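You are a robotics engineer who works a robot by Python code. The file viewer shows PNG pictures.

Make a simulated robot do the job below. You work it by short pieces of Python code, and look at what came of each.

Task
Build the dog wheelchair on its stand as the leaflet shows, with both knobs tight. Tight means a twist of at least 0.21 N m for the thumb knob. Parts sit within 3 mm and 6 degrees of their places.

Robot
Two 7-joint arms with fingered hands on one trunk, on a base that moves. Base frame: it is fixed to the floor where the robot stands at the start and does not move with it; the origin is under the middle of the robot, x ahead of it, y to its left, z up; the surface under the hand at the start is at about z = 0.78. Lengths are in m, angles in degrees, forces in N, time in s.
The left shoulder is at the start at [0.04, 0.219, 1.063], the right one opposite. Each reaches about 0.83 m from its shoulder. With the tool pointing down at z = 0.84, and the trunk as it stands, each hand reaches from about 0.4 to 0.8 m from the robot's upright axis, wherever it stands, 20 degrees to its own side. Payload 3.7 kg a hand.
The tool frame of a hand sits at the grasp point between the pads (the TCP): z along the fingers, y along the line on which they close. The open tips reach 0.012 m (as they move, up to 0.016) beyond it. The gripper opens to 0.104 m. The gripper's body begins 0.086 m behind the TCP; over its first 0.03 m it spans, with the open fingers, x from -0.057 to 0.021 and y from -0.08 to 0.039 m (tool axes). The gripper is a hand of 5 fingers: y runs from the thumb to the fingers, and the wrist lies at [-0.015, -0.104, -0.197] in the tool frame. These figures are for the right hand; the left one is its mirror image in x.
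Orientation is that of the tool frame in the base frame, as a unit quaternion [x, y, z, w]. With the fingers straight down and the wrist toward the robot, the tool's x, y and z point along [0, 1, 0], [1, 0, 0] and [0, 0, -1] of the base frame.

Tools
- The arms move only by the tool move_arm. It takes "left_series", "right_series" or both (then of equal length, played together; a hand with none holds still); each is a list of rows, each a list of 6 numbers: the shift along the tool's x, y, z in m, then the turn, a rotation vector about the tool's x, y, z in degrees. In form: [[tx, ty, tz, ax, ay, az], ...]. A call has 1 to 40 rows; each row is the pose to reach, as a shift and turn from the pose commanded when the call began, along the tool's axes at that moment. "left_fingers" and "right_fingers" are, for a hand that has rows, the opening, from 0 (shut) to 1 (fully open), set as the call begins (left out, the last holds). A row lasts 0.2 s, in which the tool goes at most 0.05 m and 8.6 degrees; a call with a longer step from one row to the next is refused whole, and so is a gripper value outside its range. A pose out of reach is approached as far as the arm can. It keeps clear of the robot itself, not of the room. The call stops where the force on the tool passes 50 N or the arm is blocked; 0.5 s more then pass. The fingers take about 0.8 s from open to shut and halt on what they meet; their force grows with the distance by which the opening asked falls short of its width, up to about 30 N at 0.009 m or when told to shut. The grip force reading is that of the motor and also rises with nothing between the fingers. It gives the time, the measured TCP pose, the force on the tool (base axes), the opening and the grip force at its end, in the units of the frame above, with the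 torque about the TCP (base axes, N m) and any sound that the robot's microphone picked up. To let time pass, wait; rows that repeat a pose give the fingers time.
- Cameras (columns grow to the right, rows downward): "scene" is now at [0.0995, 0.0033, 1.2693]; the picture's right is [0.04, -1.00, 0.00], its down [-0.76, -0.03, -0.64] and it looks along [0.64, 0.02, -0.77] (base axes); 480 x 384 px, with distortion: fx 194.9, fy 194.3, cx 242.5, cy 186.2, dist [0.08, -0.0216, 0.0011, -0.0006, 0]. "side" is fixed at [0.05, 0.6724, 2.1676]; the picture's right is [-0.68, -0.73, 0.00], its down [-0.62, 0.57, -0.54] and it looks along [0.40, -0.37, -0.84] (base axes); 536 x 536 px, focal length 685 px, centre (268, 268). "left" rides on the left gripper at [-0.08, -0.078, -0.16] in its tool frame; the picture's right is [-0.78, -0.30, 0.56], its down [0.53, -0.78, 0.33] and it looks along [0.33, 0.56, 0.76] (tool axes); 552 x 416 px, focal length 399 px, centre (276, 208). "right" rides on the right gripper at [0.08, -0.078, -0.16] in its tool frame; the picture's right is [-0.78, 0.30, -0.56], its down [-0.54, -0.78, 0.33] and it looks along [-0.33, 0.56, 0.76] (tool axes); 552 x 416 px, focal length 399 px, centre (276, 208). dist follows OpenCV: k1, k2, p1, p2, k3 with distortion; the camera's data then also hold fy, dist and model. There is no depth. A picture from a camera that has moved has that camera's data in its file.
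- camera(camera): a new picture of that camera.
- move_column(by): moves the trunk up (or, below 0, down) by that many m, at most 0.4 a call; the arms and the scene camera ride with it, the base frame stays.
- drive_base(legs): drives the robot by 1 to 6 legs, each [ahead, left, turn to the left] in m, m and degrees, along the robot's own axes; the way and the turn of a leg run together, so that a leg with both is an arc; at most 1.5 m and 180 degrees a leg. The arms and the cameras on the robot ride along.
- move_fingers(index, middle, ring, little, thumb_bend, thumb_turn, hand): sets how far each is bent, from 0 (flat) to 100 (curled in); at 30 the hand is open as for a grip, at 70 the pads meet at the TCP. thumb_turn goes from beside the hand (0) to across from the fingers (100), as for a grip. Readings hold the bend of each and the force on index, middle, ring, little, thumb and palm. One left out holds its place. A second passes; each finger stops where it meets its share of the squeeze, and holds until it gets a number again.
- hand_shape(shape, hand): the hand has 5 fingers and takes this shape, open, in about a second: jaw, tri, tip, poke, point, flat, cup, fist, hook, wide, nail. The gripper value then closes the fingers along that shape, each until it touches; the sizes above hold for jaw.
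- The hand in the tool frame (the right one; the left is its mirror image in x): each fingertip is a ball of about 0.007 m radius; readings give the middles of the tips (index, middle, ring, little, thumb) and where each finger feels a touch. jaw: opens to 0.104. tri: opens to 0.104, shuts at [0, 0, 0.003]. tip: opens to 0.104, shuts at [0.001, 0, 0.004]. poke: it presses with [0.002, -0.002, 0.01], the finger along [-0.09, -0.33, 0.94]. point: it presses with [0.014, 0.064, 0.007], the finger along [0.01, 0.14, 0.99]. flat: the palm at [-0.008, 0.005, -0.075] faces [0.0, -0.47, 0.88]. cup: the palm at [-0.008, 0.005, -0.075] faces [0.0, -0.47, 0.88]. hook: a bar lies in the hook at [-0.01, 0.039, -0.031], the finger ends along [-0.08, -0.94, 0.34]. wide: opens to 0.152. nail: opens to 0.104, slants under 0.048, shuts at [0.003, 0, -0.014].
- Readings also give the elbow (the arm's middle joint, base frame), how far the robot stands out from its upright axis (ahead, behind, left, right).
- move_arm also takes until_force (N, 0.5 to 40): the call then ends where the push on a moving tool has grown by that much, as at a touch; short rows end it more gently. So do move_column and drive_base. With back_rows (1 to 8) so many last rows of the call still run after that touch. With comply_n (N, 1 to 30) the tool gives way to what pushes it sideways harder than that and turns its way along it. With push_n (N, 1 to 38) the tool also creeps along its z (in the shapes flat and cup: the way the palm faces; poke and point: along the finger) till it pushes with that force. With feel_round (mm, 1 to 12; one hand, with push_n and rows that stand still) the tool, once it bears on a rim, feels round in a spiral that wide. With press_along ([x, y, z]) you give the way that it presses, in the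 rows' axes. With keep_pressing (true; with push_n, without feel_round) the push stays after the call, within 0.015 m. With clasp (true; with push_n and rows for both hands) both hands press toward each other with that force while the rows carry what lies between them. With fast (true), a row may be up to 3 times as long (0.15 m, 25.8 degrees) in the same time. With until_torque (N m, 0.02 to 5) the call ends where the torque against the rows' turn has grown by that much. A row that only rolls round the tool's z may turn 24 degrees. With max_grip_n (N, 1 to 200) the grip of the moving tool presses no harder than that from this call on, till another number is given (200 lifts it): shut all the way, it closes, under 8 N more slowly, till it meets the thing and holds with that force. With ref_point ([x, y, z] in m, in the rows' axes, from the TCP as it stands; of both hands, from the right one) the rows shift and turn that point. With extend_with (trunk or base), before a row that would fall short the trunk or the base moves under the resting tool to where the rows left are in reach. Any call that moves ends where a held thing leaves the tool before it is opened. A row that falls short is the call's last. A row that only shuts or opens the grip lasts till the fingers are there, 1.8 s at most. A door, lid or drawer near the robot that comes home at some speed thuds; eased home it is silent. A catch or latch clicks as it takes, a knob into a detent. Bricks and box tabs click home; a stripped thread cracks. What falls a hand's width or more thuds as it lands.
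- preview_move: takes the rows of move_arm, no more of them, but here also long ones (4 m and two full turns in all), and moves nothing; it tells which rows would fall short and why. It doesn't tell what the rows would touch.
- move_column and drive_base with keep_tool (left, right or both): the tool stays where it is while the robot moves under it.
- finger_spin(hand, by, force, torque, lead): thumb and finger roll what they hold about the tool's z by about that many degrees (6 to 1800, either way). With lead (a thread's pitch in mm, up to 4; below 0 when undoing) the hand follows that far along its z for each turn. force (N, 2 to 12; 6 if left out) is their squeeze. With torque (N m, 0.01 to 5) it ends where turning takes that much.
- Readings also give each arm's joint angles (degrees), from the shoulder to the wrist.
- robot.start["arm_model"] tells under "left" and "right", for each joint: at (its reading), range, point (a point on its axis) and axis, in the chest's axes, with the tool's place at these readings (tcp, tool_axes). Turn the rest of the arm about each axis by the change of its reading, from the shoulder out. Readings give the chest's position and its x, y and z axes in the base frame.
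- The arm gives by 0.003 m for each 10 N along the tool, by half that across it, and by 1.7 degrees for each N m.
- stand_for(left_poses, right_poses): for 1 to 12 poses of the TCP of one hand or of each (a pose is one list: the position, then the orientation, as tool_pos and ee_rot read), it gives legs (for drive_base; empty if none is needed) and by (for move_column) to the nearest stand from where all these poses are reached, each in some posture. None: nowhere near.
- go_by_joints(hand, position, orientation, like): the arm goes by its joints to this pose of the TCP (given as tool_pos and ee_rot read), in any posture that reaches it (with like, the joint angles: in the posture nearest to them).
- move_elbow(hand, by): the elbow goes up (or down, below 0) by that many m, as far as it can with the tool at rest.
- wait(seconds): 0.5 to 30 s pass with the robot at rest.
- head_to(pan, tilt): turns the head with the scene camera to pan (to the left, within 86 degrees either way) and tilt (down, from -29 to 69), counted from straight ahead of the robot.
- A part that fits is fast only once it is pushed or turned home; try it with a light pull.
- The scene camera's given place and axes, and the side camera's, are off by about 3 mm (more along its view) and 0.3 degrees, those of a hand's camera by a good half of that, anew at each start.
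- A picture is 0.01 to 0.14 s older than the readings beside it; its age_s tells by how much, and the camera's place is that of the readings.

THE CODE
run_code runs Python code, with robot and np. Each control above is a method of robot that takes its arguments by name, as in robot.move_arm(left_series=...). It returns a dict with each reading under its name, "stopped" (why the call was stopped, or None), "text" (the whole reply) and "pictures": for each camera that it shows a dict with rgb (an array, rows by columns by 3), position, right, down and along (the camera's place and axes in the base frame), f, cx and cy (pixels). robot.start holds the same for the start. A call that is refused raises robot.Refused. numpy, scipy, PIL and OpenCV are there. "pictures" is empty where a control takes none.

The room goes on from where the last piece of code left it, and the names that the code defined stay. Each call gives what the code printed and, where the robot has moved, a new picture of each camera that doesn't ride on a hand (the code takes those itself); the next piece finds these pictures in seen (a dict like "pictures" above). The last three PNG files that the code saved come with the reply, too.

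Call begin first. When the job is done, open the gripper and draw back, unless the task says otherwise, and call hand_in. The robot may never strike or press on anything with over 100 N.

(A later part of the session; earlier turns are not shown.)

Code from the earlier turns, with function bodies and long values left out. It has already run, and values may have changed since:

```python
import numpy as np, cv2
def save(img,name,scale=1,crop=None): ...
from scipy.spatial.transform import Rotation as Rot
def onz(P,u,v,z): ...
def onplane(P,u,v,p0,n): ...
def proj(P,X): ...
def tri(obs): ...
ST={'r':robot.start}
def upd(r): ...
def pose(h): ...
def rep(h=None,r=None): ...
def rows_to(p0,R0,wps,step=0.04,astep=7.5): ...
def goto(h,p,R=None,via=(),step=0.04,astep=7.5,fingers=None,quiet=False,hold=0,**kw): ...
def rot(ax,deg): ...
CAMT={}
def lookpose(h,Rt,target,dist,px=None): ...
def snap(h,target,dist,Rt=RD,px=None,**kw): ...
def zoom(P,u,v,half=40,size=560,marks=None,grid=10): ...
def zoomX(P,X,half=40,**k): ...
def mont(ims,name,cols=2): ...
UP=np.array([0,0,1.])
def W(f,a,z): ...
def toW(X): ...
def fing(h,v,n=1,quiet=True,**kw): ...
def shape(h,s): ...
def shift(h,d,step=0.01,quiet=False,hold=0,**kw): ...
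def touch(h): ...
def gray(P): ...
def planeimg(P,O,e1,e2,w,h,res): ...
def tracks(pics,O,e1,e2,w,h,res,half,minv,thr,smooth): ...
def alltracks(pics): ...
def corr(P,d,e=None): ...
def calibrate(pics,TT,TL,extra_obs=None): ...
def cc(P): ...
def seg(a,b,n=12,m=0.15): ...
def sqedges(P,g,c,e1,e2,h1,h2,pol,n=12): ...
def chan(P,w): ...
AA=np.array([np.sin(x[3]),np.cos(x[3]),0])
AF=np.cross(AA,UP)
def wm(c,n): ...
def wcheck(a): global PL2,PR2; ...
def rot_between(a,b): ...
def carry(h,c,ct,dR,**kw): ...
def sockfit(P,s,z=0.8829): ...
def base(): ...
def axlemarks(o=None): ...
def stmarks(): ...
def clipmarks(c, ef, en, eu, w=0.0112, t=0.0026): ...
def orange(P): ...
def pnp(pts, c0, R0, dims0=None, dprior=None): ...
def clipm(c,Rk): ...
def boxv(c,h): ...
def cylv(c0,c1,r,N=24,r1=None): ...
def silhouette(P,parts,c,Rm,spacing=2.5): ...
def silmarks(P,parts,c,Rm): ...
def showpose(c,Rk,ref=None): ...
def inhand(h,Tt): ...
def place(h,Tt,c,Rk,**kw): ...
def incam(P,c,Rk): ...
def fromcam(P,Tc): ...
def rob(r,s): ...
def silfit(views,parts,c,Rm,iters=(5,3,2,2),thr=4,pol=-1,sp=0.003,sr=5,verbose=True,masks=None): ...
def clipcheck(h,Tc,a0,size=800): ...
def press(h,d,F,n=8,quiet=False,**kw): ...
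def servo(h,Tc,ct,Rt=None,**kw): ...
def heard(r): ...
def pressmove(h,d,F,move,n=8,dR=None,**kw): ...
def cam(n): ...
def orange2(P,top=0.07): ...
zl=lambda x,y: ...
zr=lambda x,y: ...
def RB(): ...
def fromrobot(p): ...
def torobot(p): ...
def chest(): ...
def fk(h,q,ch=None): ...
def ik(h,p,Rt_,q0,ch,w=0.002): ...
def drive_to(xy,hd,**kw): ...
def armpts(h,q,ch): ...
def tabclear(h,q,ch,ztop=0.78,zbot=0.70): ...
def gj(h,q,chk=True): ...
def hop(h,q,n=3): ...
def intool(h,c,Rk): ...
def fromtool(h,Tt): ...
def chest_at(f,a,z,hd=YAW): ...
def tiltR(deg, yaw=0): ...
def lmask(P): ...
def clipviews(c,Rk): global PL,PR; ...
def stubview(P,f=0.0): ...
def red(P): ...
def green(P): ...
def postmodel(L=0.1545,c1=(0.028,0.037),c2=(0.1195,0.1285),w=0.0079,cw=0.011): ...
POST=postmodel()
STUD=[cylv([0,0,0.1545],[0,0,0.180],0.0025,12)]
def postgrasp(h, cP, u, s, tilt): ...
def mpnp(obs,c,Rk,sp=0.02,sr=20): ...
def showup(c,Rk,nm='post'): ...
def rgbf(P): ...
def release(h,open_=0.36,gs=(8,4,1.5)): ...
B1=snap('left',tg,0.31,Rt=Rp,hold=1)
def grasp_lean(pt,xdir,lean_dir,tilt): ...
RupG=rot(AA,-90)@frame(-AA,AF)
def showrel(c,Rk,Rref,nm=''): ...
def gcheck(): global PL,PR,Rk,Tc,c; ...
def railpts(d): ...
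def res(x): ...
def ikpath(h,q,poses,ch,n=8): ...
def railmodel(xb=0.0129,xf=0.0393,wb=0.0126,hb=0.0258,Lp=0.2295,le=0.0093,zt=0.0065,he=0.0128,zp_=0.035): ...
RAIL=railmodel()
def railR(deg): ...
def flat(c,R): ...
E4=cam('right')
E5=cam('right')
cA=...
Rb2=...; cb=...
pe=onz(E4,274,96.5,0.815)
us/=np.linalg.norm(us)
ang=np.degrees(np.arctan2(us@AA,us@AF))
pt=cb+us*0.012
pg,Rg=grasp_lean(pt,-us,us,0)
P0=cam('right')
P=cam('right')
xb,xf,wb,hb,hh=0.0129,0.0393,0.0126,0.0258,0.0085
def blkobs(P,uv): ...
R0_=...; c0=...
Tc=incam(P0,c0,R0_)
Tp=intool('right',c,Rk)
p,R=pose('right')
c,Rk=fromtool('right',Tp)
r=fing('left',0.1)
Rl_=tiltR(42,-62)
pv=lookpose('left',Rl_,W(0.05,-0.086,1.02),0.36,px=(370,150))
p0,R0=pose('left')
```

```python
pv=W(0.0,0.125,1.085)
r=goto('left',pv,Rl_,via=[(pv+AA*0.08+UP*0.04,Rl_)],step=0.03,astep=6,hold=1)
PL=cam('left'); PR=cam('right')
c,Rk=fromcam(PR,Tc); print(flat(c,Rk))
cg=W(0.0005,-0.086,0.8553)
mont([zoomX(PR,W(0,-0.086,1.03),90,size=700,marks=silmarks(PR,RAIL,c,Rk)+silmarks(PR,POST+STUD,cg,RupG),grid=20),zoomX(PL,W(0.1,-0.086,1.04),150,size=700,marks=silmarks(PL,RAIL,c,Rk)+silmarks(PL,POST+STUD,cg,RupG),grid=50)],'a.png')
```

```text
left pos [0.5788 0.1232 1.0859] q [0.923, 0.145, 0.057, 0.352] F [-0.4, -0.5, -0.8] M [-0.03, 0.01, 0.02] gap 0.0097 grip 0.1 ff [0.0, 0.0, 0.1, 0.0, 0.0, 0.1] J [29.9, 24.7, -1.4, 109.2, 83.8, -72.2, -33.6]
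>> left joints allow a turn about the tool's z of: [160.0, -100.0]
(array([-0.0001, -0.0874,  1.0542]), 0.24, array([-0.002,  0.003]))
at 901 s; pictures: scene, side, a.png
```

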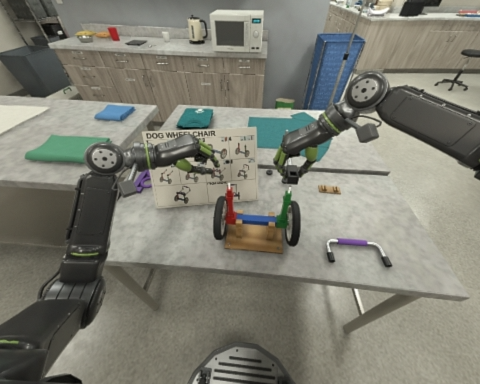

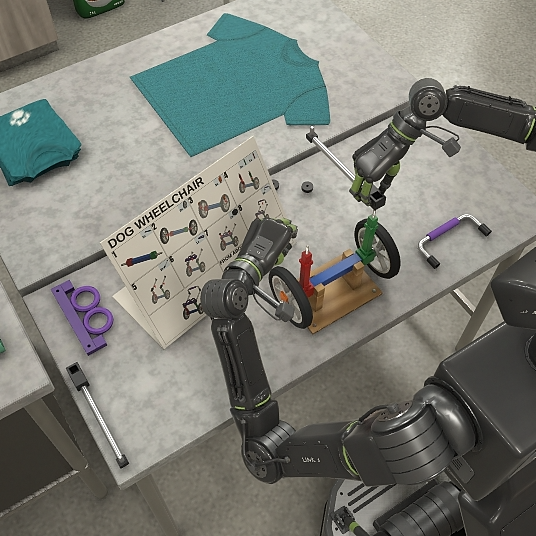

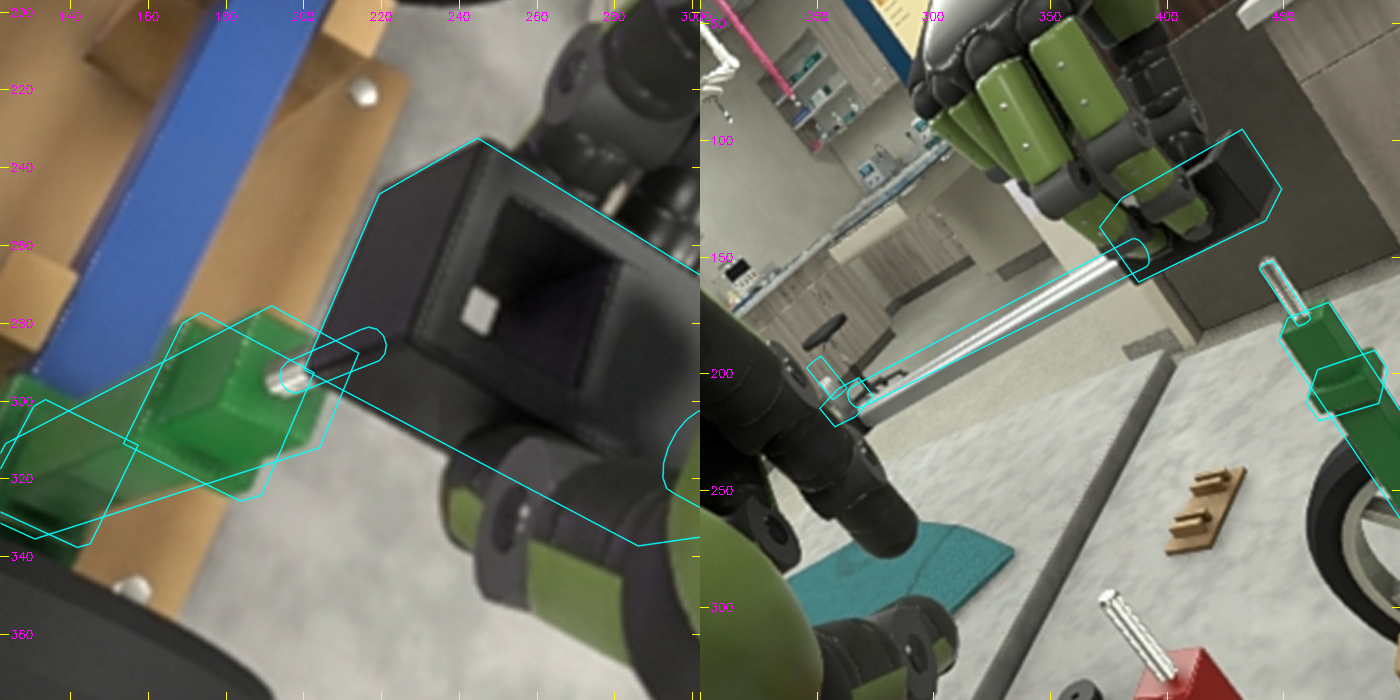

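```python
PS=robot.camera(camera='side')['pictures']['side']; PC=robot.camera(camera='scene')['pictures']['scene']
def bright(P,g=1.8):
    Q=dict(P); Q['rgb']=(255*(P['rgb']/255.)**(1/g)).astype(np.uint8); return Q
pe=c+Rk@np.array([0.2295,0,0.02])
mont([zoom(bright(PR),245,272,45),zoomX(bright(PL),pe,25,marks=silmarks(PL,RAIL,c,Rk)),zoomX(bright(PL),c+Rk[:,0]*0.013+UP*0.012,45),zoomX(PS,pe,20,marks=silmarks(PS,RAIL,c,Rk))],'a.png')
cg2,Rg2=silfit([(PR,rgbf(PR))],POST,cg,RupG,sp=[0.003,0.003,0.0003],sr=[0.1,0.1,1],iters=(5,3,2,2),thr=8); showrel(cg2,Rg2,RupG,'green by right')
cg3,Rg3=silfit([(PL,rgbf(PL))],POST+STUD,cg,RupG,sp=[0.001,0.001,0.001],sr=[0.1,0.1,1],iters=(3,2,2),thr=8); showrel(cg3,Rg3,RupG,'green by left')
save(zoomX(PR,W(0,-0.086,0.99),50,size=700,marks=silmarks(PR,POST+STUD,cg2,Rg2)),'b.png')
```

```text
sil n [75] med 0.42
green by right [-0.0013 -0.0867  0.8552] [ 0.03 -0.03 -0.08]
sil n [130] med 0.4
green by left [ 0.0003 -0.0873  0.8563] [ 0.03 -0.01  1.22]
at 901 s; pictures: a.png, b.png
```

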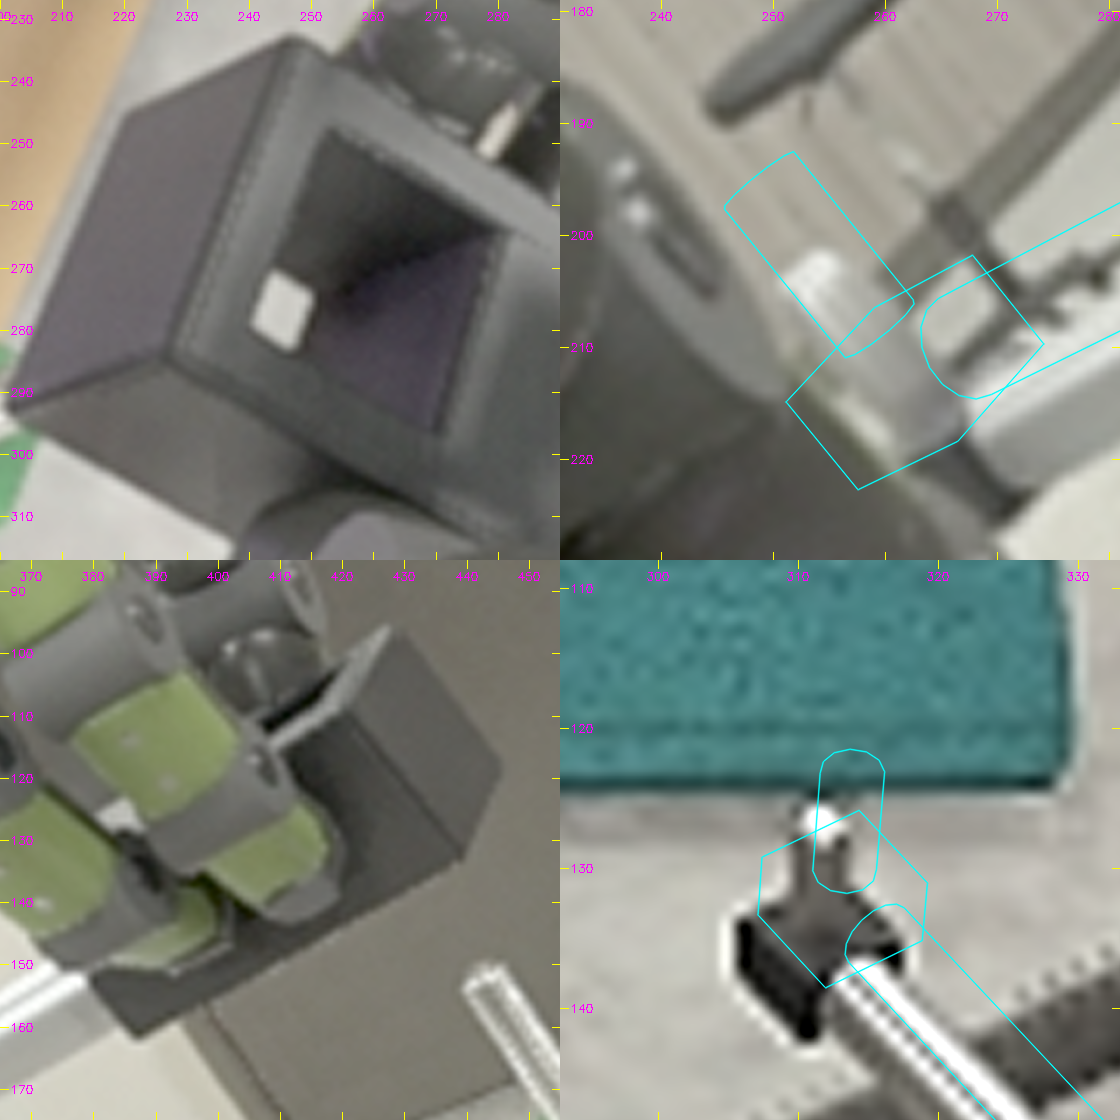

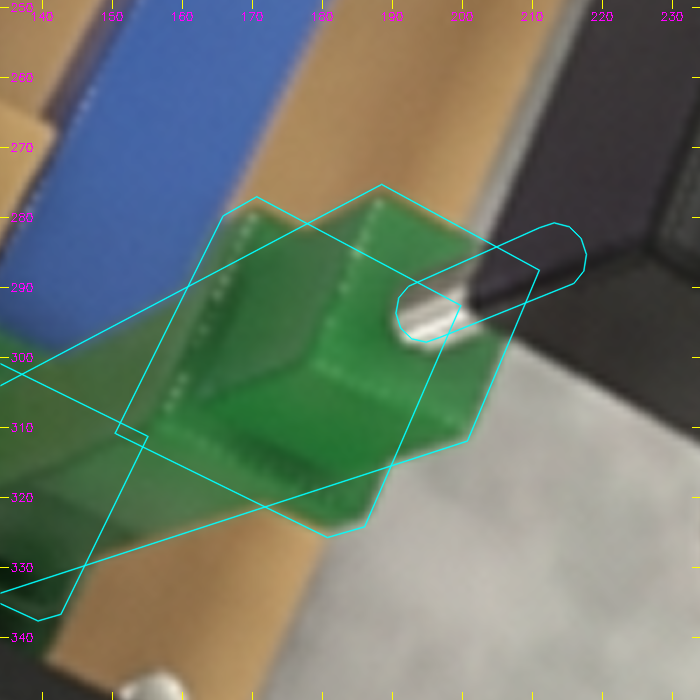

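```python
obs=blkobs(PR,[(247,232.5),(227,284.5),(220.5,245.5),(252.5,247),(282,264),(271.5,297.5),(240,279),(200.5,292.5)])
obsL=[(PL,(-xb,-wb,hb),(427.5,95.5)),(PL,(-xb,-wb,0),(446,118)),(PL,(-xb,wb,0),(439.5,133)),(PL,(-xb,wb,hb),(420,109)),(PL,(xf,wb,0),(387,162)),(PL,(0.2295,0,0.035),(253.5,204))]
c1,R1=mpnp(obs,c,Rk,sp=0.002,sr=3); print(flat(c1,R1))
c2,R2=mpnp(obs+obsL,c,Rk,sp=0.003,sr=5); print(flat(c2,R2))
ZT=1.0098
pp=[toW(onz(PR,*q,ZT)) for q in [(188.5,276.5),(178,301),(201,311.5)]]; print(pp,(pp[0]+pp[2])/2)
st=proj(PS,W(0.0003,-0.086,1.034))[0]; print(st)
save(zoom(PS,int(st[0]),int(st[1]),20,marks=[W(0.0003,-0.086,1.034)]),'a.png')
print('side peg pred',proj(PS,c2+R2@np.array([0.2295,0,0.035])))
```

```text
res [[0.5, 0.8], [0.7, -0.5], [0.2, 0.6], [-0.2, -1.2], [-0.6, -0.4], [-0.9, -0.1], [-0.4, 1.0], [0.6, -0.2]]
(array([-0.0004, -0.088 ,  1.0565]), 0.93, array([-0.033,  0.025]))
res [[1.6, 1.3], [2.4, -0.8], [0.2, 0.8], [0.8, -0.7], [-0.6, 0.1], [-0.7, -0.2], [0.8, 0.8], [0.9, -0.6], [2.2, -0.5], [2.1, 1.9], [1.8, -0.1], [1.9, -2.1], [1.6, 0.3], [-0.5, -0.6]]
(array([ 0.0001, -0.0874,  1.0547]), 0.74, array([-0.058,  0.013]))
[array([-0.0089, -0.0796,  1.0098]), array([-0.0085, -0.0951,  1.0098]), array([ 0.0066, -0.0944,  1.0098])] [-0.0012 -0.087   1.0098]
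[375.0521 209.1834]
side peg pred [[312.4812 126.698 ]]
at 901 s; pictures: a.png
```

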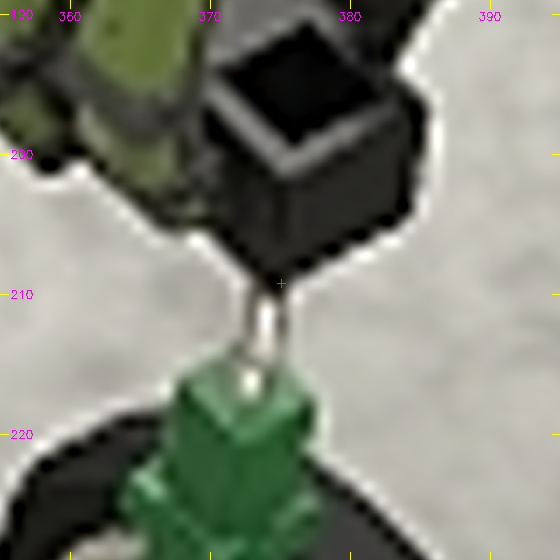

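```python
Rm_=Rot.from_matrix([R1,R2]).mean().as_matrix(); cm=c2
Tc=incam(PR,cm,Rm_)
r=carry('right',cm,W(-0.0012,-0.087,1.045),railR(0)@Rm_.T,step=0.01,astep=2,quiet=True)
r=shift('right',-UP*0.028,step=0.005,until_force=2.5,hold=1)
PL=cam('left'); PR=cam('right')
c,Rk=fromcam(PR,Tc); print(flat(c,Rk))
cg=W(-0.0012,-0.087,0.8553)
mont([zoomX(bright(PR),W(0,-0.086,1.015),60,size=700,marks=silmarks(PR,RAIL[:1],c,Rk)+silmarks(PR,POST,cg,RupG)),zoomX(bright(PL),W(0.0,-0.086,1.015),35,size=700,marks=silmarks(PL,RAIL[:1],c,Rk)+silmarks(PL,POST,cg,RupG))],'a.png')
```

```text
right pos [ 0.5486 -0.0859  1.0341] q [0.102, 0.995, -0.012, 0.019] F [-0.5, -0.5, -0.8] M [0.02, 0.06, 0.0] gap 0.0208 grip 24.3 ff [12.2, 10.6, 0.0, 0.0, 22.8, 0.0] J [92.4, 38.3, -87.6, 87.5, 113.8, -65.1, -43.9]
>> right joints allow a turn about the tool's z of: [220.0, -130.0]
(array([-0.0013, -0.0891,  1.015 ]), -0.12, array([-0.001, -0.001]))
at 904 s; pictures: scene, side, a.png
```

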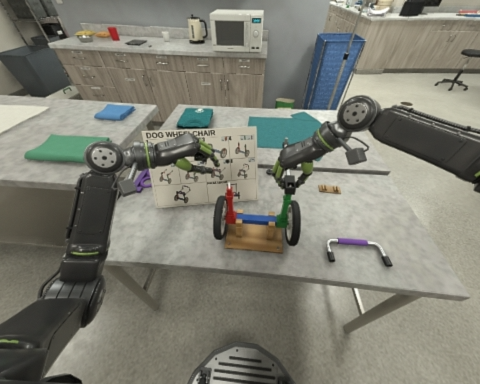

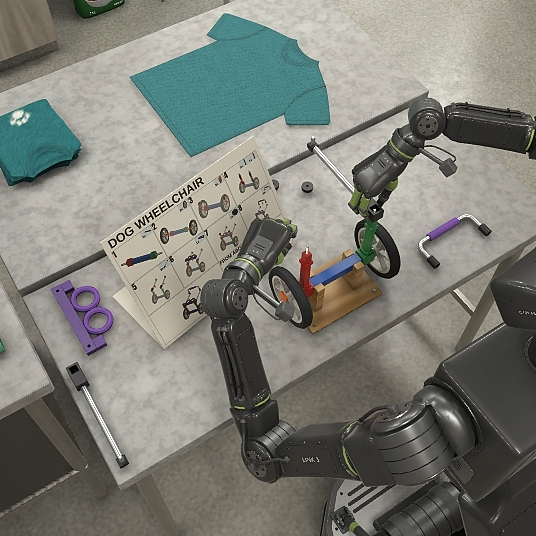

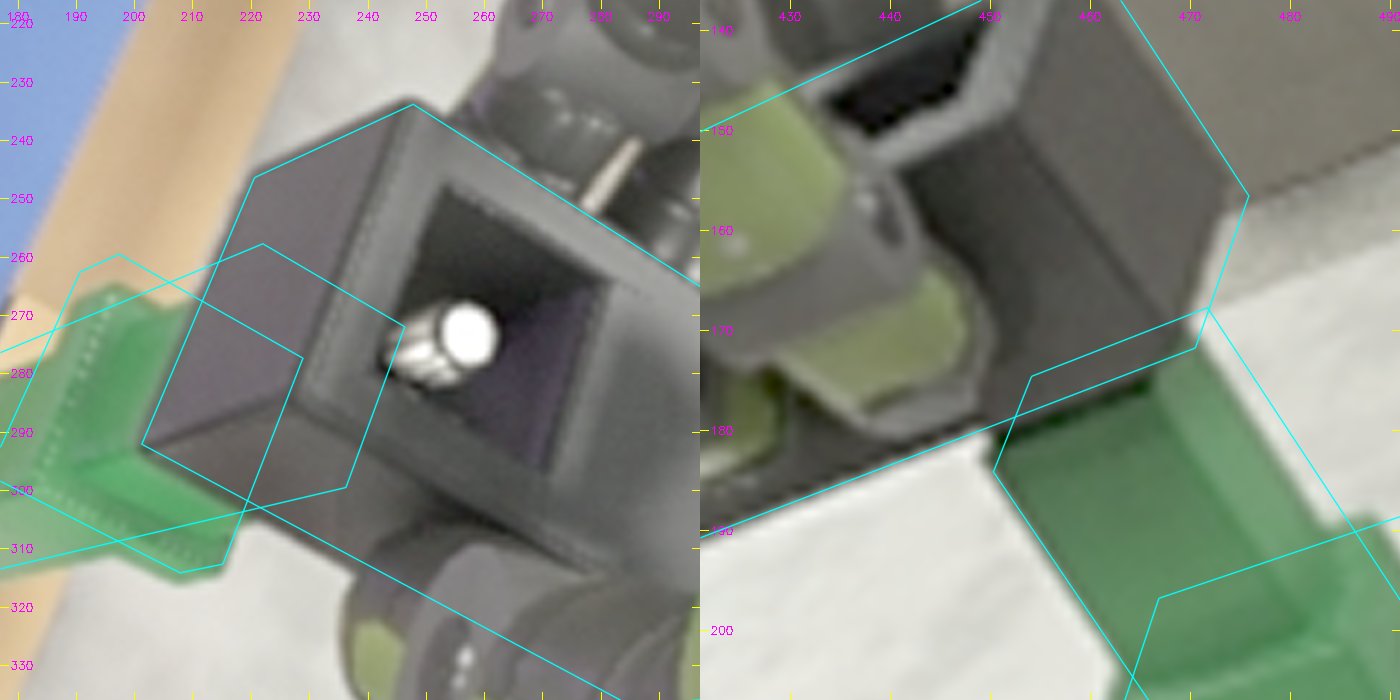

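```python
print('stud tip',toW(onz(PR,257,273.5,1.0353)))
pp=[toW(onz(PR,*q,0.9838)) for q in [(197,264.5),(183.5,299),(215.5,313.5)]]; print(pp,(pp[0]+pp[2])/2)
print('post/collar corner',toW(onz(PR,189.5,296,0.9838))+[0.0079,0.0079,0])
c1,R1=mpnp(blkobs(PR,[(247,232.5),(227,284.5),(220.5,245.5),(253,247),(282,264),(271.5,297.5),None,(200.5,292.5)]),c,Rk,sp=[0.002,0.002,0.0003],sr=0.5); print(flat(c1,R1))
print('left: block rear-left bottom',toW(onplane(PL,467,172,c-AF*xb+AA*wb,AA)))
```

```text
stud tip [-0.0002 -0.0885  1.0353]
[array([-0.0112, -0.0787,  0.9838]), array([-0.0103, -0.0993,  0.9838]), array([ 0.0102, -0.0983,  0.9838])] [-0.0005 -0.0885  0.9838]
post/collar corner [ 0.0001 -0.0885  0.9838]
res [[0.7, 1.3], [1.2, -0.5], [0.0, 0.8], [-0.6, -0.7], [-1.1, -0.0], [-1.3, -0.1], [0.7, -0.4]]
(array([-0.0014, -0.0891,  1.0151]), -0.04, array([-0.001,  0.002]))
left: block rear-left bottom [-0.0117 -0.0765  1.0159]
at 904 s; pictures: none, as the robot has not moved
```

```python
r=shift('right',AF*0.0012+AA*0.0006,quiet=True)
z0=pose('right')[0][2]
r=shift('right',-UP*0.012,step=0.002,until_force=3,hold=1); print(pose('right')[0][2]-z0)
def rcheck(a0=-0.086,hold='right'):
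    global PL,PR,c,Rk
    PL=cam('left'); PR=cam('right'); A,B=(PR,PL) if hold=='right' else (PL,PR)
    c,Rk=fromcam(A,Tc); print(flat(c,Rk))
    mont([zoomX(bright(A),c+UP*0.008,60,size=700,marks=silmarks(A,RAIL[:1],c,Rk)),zoomX(bright(B),W(0.0,a0,1.0),35,size=700)],'a.png')
rcheck()
```

```text
right pos [ 0.5492 -0.0868  1.0216] q [0.101, 0.995, -0.012, 0.019] F [0.1, -0.7, 0.2] M [0.03, 0.07, 0.03] gap 0.0203 grip 23.7 ff [12.3, 10.4, 0.0, 0.0, 23.0, 0.0] J [91.1, 38.1, -87.7, 87.3, 113.0, -64.3, -44.3]
>> right joints allow a turn about the tool's z of: [220.0, -130.0]
-0.012399999999999967
(array([-0.0008, -0.0868,  1.0035]), -0.08, array([-0.003, -0.   ]))
at 906 s; pictures: scene, side, a.png
```

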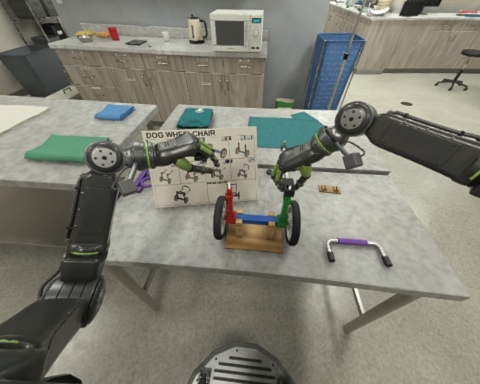

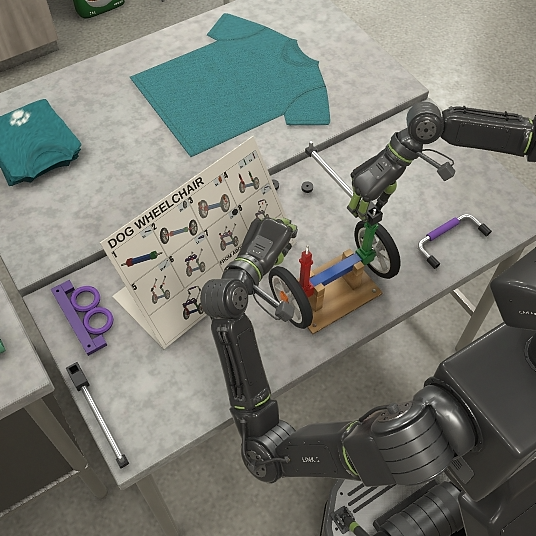

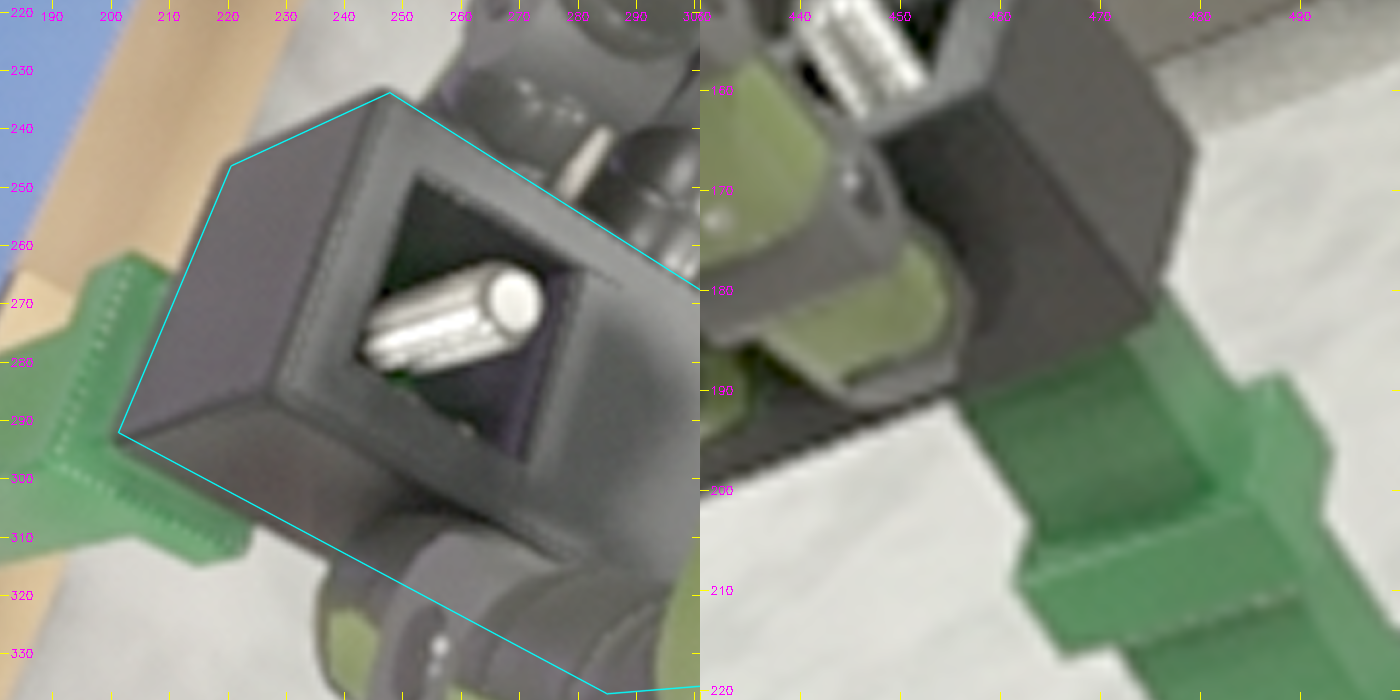

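```python
z0=pose('right')[0][2]
r=shift('right',-UP*0.024,step=0.003,until_force=9,hold=1); print(pose('right')[0][2]-z0,heard(r)); touch('right')
rcheck()
```

```text
right pos [ 0.5497 -0.0856  1.0036] q [0.103, 0.994, -0.011, 0.022] F [-1.0, -0.7, 8.3] M [0.08, 0.06, 0.04] gap 0.0202 grip 24.1 ff [12.4, 10.1, 0.0, 0.0, 23.7, 0.0] J [88.9, 38.2, -88.8, 87.4, 112.0, -61.7, -45.7]
>> right joints allow a turn about the tool's z of: [200.0, -130.0]
-0.018000000000000016 []
['right_touch: [[0.0076, 0.0116, 0.0037], [-0.0089, 0.0126, 0.0026], -, -, [0.0008, -0.0158, 0.0029]]'] [[9.0, 15.8, 4.4], [-9.9, 15.7, 3.3], [-24.6, -3.9, -64.7], [-37.2, -6.2, -70.2], [-0.5, -21.3, 2.9]]
(array([ 0.    , -0.0872,  0.9848]), -0.0, array([0.004, 0.002]))
at 908 s; pictures: scene, side, a.png
```

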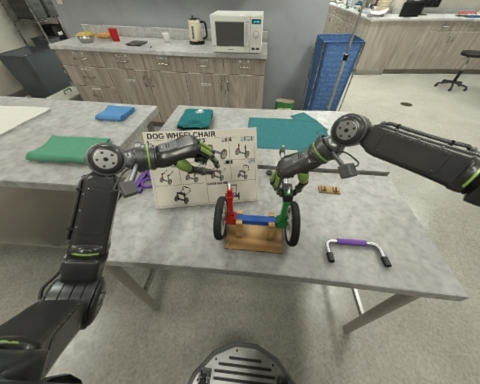

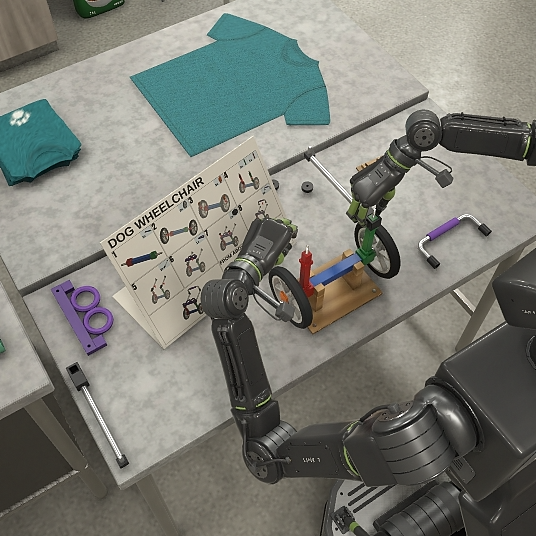

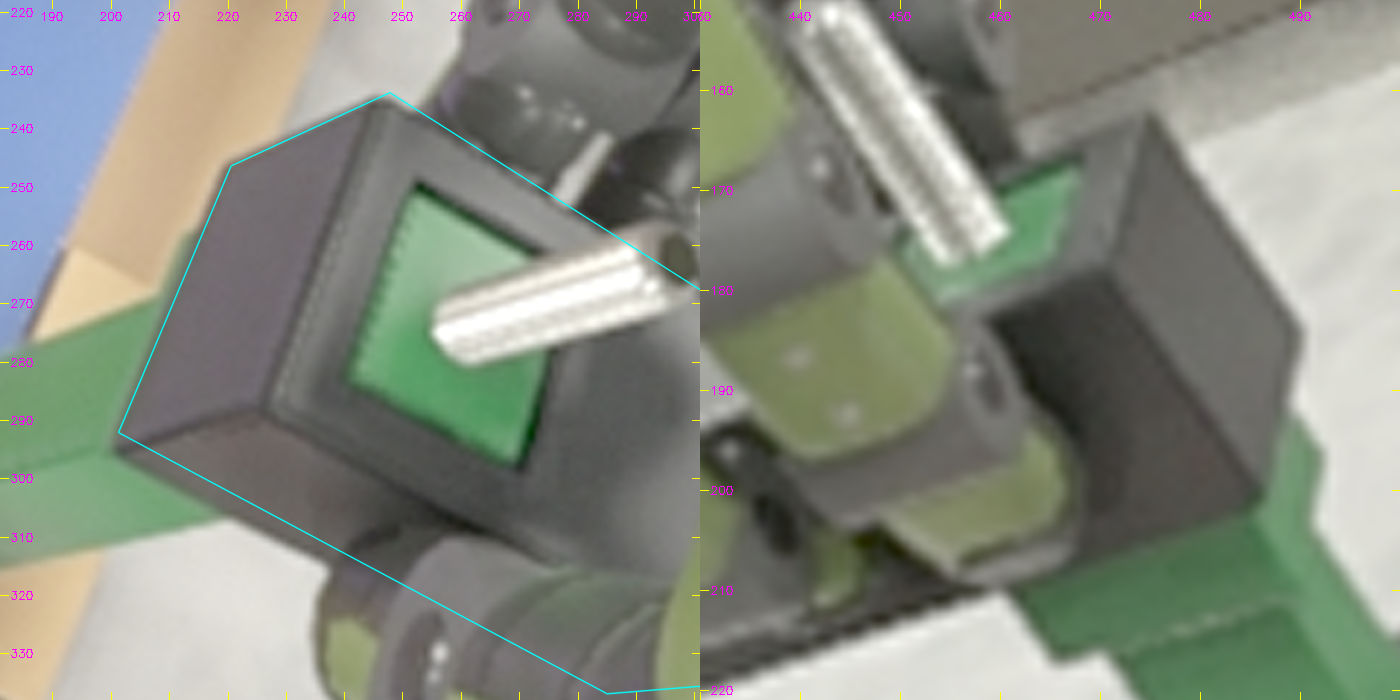

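```python
r=shift('right',UP*0.0015,quiet=True); print(r['right_force'])
r=release('right',0.42,gs=(12,6,2))
r=shift('right',UP*0.07,step=0.012,max_grip_n=200); print(heard(r))
PL=cam('left'); PR=cam('right')
c=W(0,-0.0865,0.984); Rk=railR(0)
mont([zoomX(bright(PR,1.3),c+AF*0.02,100,size=700,marks=silmarks(PR,RAIL,c,Rk)),zoomX(PL,W(0.1,-0.086,1.0),150,size=700,marks=silmarks(PL,RAIL,c,Rk),grid=50)],'a.png')
```

```text
[-1.4, -1.4, 7.3]
12 [-0.9, -0.1, 6.9] [7.1, 5.6, 0.0, 0.1, 13.5, 0.1] []
6 [-1.0, -0.5, 5.4] [3.8, 3.0, 0.1, 0.1, 7.2, 0.1] []
2 [0.1, -0.7, 2.9] [1.8, 1.5, 0.0, 0.0, 3.5, 0.1] []
open [0.2, 0.2, 0.1] [0.0, 0.0, 0.0, 0.0, 0.0, 0.0] []
right pos [ 0.5486 -0.0855  1.0706] q [0.102, 0.994, -0.012, 0.019] F [0.1, 0.0, 0.0] M [-0.03, -0.01, -0.05] gap 0.0425 grip 0.1 ff [0.0, 0.0, 0.1, 0.1, 0.0, 0.1] J [95.7, 37.5, -86.1, 86.2, 115.6, -68.6, -42.6]
>> right joints allow a turn about the tool's z of: [220.0, -120.0]
[]
at 914 s; pictures: scene, side, a.png
```

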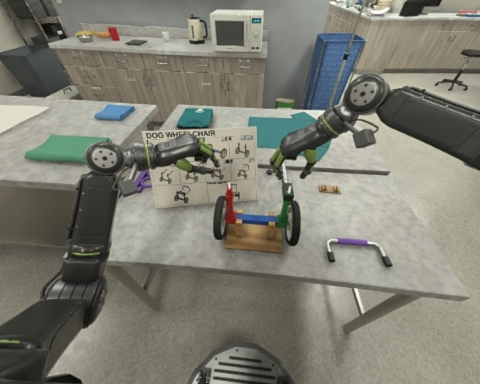

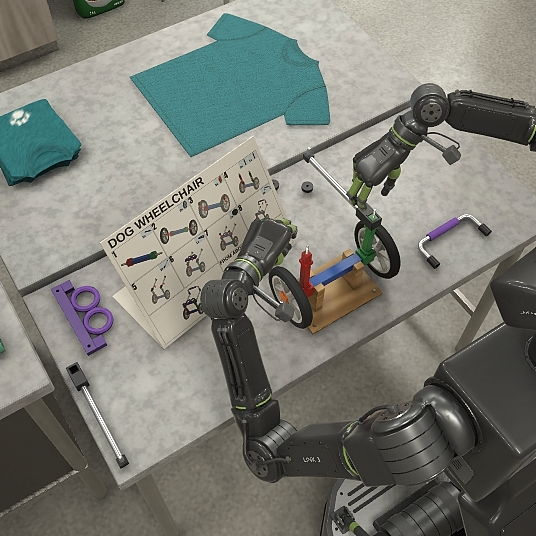

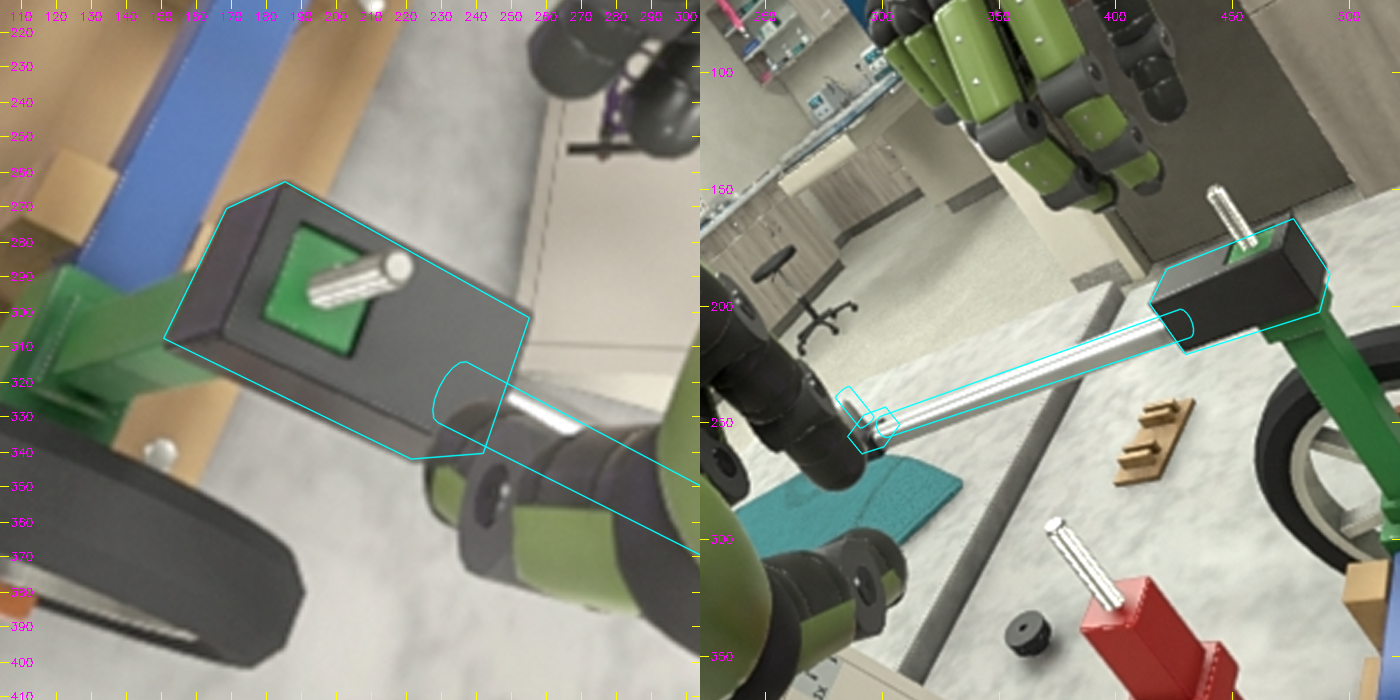

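```python
p,R=pose('right')
r=goto('right',W(-0.16,-0.27,1.15),tiltR(30,45),via=[(p+UP*0.04-AA*0.03,R)],step=0.03,astep=6); print(toW(r['right_elbow']))
p,R=pose('left')
r=goto('left',W(-0.08,0.27,1.08),tiltR(5,-45),via=[(p+AA*0.06+UP*0.02,R)],step=0.03,astep=6,quiet=True)
r=drive_to(W(-0.48,0.26,0)[:2],base()[2]); print(toW(pose('left')[0]),toW(pose('right')[0]))
r=upd(robot.move_column(by=-0.05)); print(r['chest position'])
r=shape('left','tri'); r=fing('left',0.24)
Rt=tiltR(0,-20); pv=lookpose('left',Rt,W(0.02,0.585,0.79),0.38,px=(370,190)); print(toW(pv))
H1=snap('left',W(0.02,0.585,0.79),0.38,Rt=Rt,px=(370,190),hold=1); save(H1,'a.png',2)
PC=robot.camera(camera='scene')['pictures']['scene']; save(PC,'b.png',2.5)
```

```text
right pos [ 0.3466 -0.236   1.1473] q [0.448, 0.855, 0.229, 0.125] F [-0.7, -0.1, 0.2] M [0.02, -0.05, 0.0] gap 0.0425 grip 0.2 ff [0.0, 0.0, 0.1, 0.1, 0.0, 0.1] J [97.8, 110.6, -79.7, 135.8, 126.7, -40.9, -27.6]
>> right joints allow a turn about the tool's z of: [20.0, -190.0]
[-0.5464 -0.5179  1.189 ]
base [0.1332, 0.3454, -10.0] [-0.4741  0.2658  0.    ] [0.471, 0.318, 0.546, 0.588] None
[-0.0611  0.5308  1.0775] [-0.1405 -0.0086  1.1481]
[0.1294, 0.3425, 1.1511]
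[-0.0767  0.6546  0.9544]
left pos [0.5943 0.6607 0.9562] q [0.867, 0.498, 0.002, -0.001] F [0.7, -0.5, -0.7] M [0.0, -0.02, 0.0] gap 0.025 grip 0.1 ff [0.0, 0.0, 0.0, 0.0, 0.0, 0.0] J [6.4, 55.8, 21.5, 117.8, 70.1, -91.3, -4.3]
>> left joints allow a turn about the tool's z of: [180.0, -80.0]
at 928 s; pictures: scene, side, a.png, b.png
```

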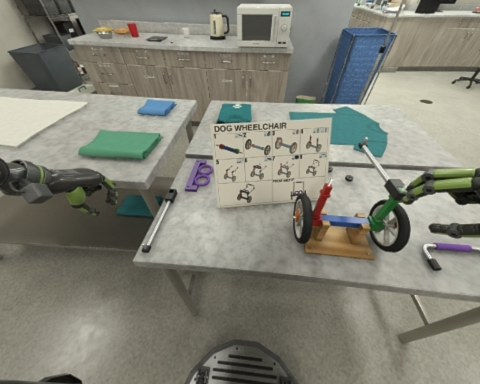

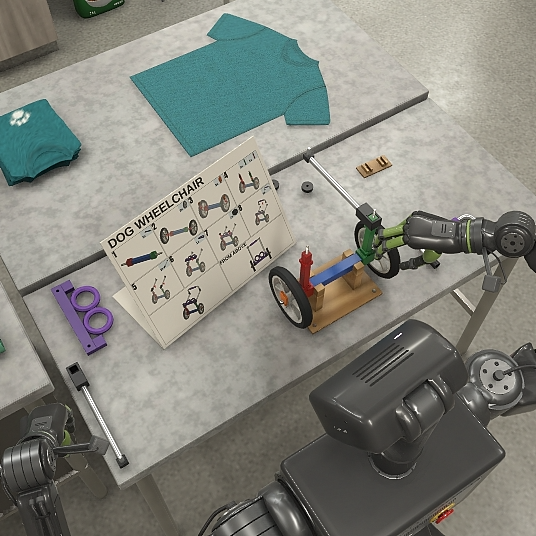

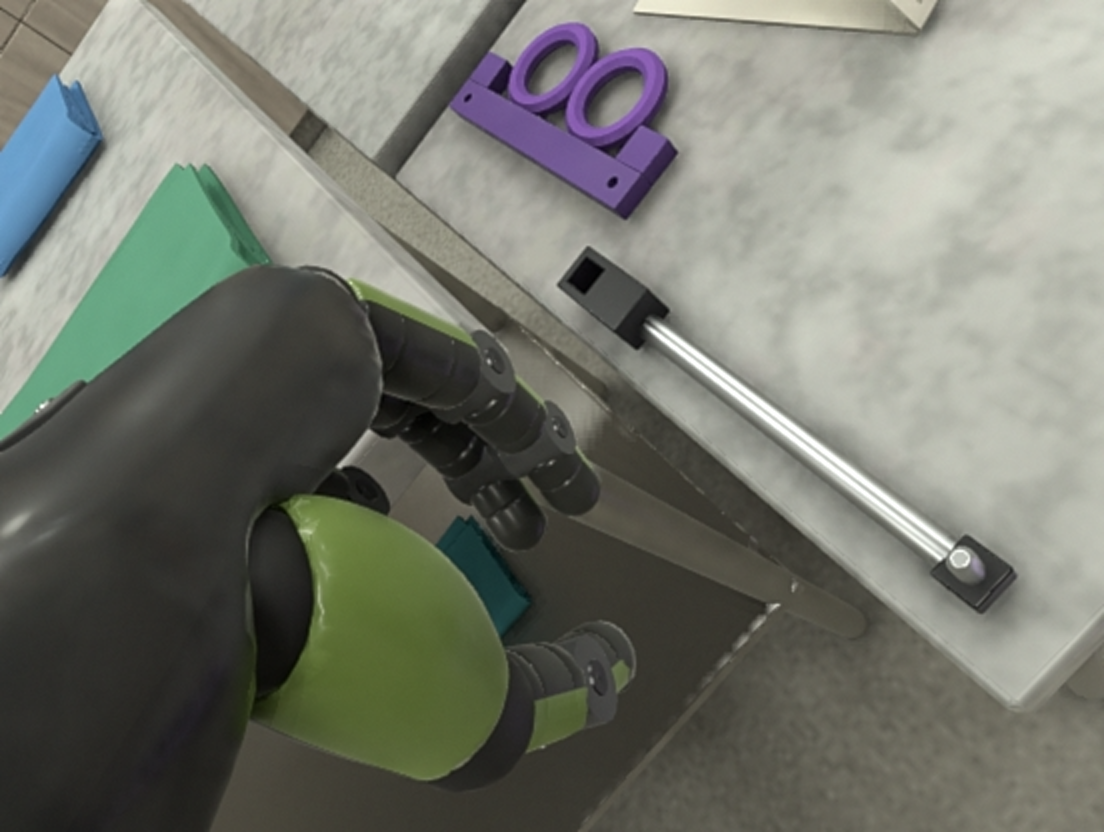

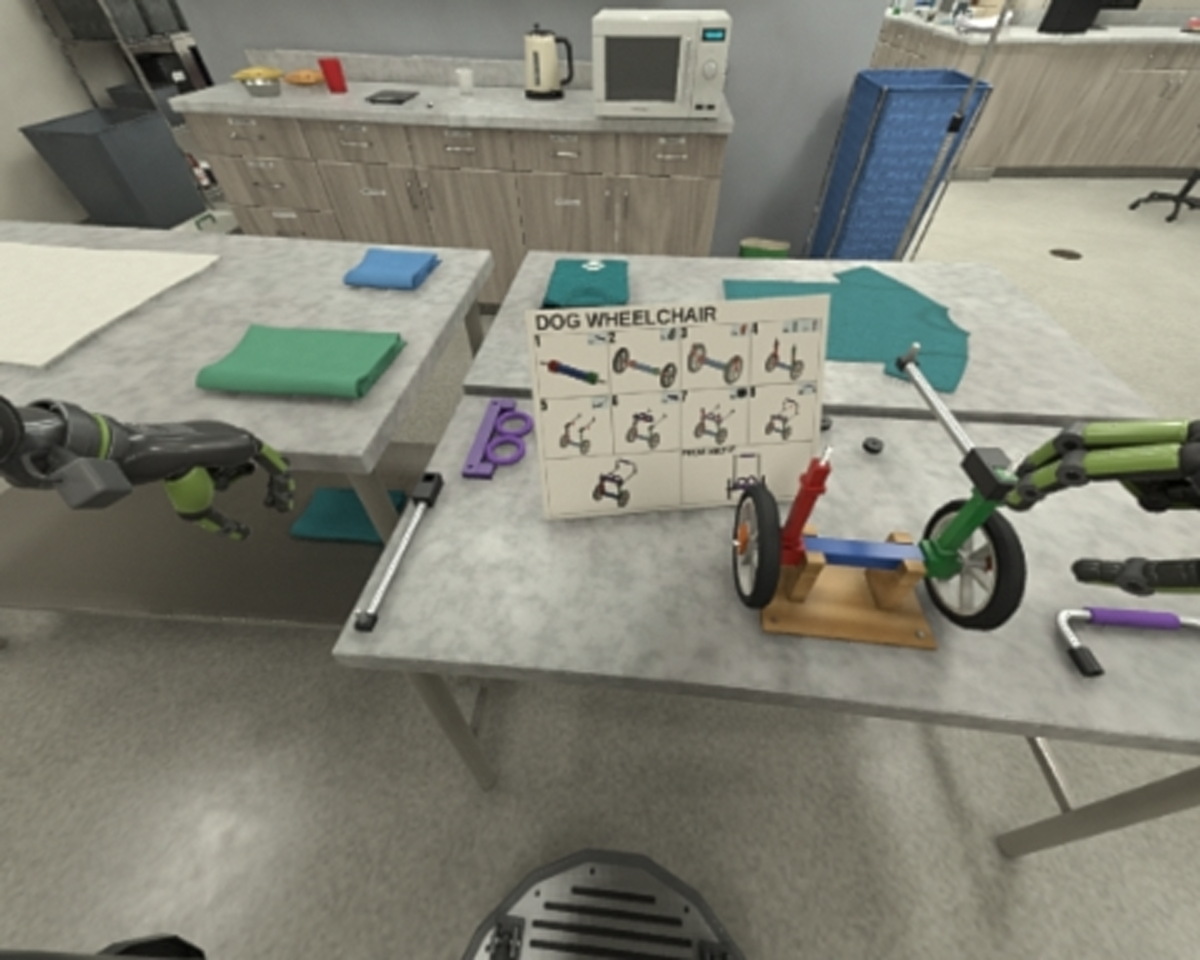

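```python
print('corner',toW(onz(PC,367/2.5,458/2.5,0.90)),'leaflet BL',toW(onz(H1,919/2,33/2,0.782)),toW(onz(H1,636/2,12/2,0.782)))
hc=onz(H1,586/2,275/2,0.806); pe=onz(H1,961/2,558/2,0.815); print(toW(hc),toW(pe),np.linalg.norm((pe-hc)[:2]),toW(tri([(H1,961/2,558/2),(B1,694/2,779/2)])[0]))
u2=(pe-hc)*[1,1,0]; u2/=np.linalg.norm(u2); ang2=np.degrees(np.arctan2(u2@AA,u2@AF)); print(ang2)
cB,RB2=silfit([(H1,rgbf(H1)),(B1,rgbf(B1))],RAIL,np.array([hc[0],hc[1],0.7802]),railR(ang2),sp=[0.003,0.003,0.0005],sr=[0.1,0.1,1],thr=10); print(flat(cB,RB2))
save(zoom(H1,380,220,150,size=900,marks=silmarks(H1,RAIL,cB,RB2),grid=50),'a.png')
pt=hc+u2*0.115; pt[2]=0.7885
pg,Rg=grasp_lean(pt,-u2,u2,0)
ut=railR(120)[:,0]; ps,Rs_=grasp_lean(W(-0.045,0.41,0.7895),-ut,ut,0)
p0,R0=pose('left')
print(robot.preview_move(left_series=rows_to(p0,R0,[(pg+UP*0.15,Rg),(pg,Rg),(pg-AA*0.06,rot('z',-15)@Rg),(ps,Rs_)],0.04,7))['text'][:300])
print(ikpath('left',np.array(ST['r']['left_joint angles'],float),[(pg,Rg),(ps,Rs_)],chest()))
```

```text
corner [0.0708 0.6316 0.9   ] leaflet BL [0.0758 0.401  0.782 ] [0.2595 0.4383 0.782 ]
[0.1256 0.5896 0.806 ] [-0.1033  0.5895  0.815 ] 0.2288775041909312 [-0.1037  0.5897  0.8181]
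-179.9813892348753
sil n [201, 224] med 0.23
(array([0.1272, 0.5907, 0.7797]), 179.86, array([-0.002, -0.   ]))
every row is in reach
left fingertips at the last pose, as now bent (base frame): [[0.558, 0.411, 0.788], [0.564, 0.394, 0.788], [0.596, 0.388, 0.847], [0.601, 0.377, 0.854], [0.599, 0.416, 0.789]]
[([38.0, 37.0, -17.0, 66.0, 77.0, -98.0, -86.0], np.float64(0.0), [-0.27, 0.67, 0.96]), ([48.0, 22.0, -45.0, 72.0, 81.0, -114.0, -109.0], np.float64(0.0), [-0.2, 0.59, 0.96])]
at 928 s; pictures: scene, side, a.png
```

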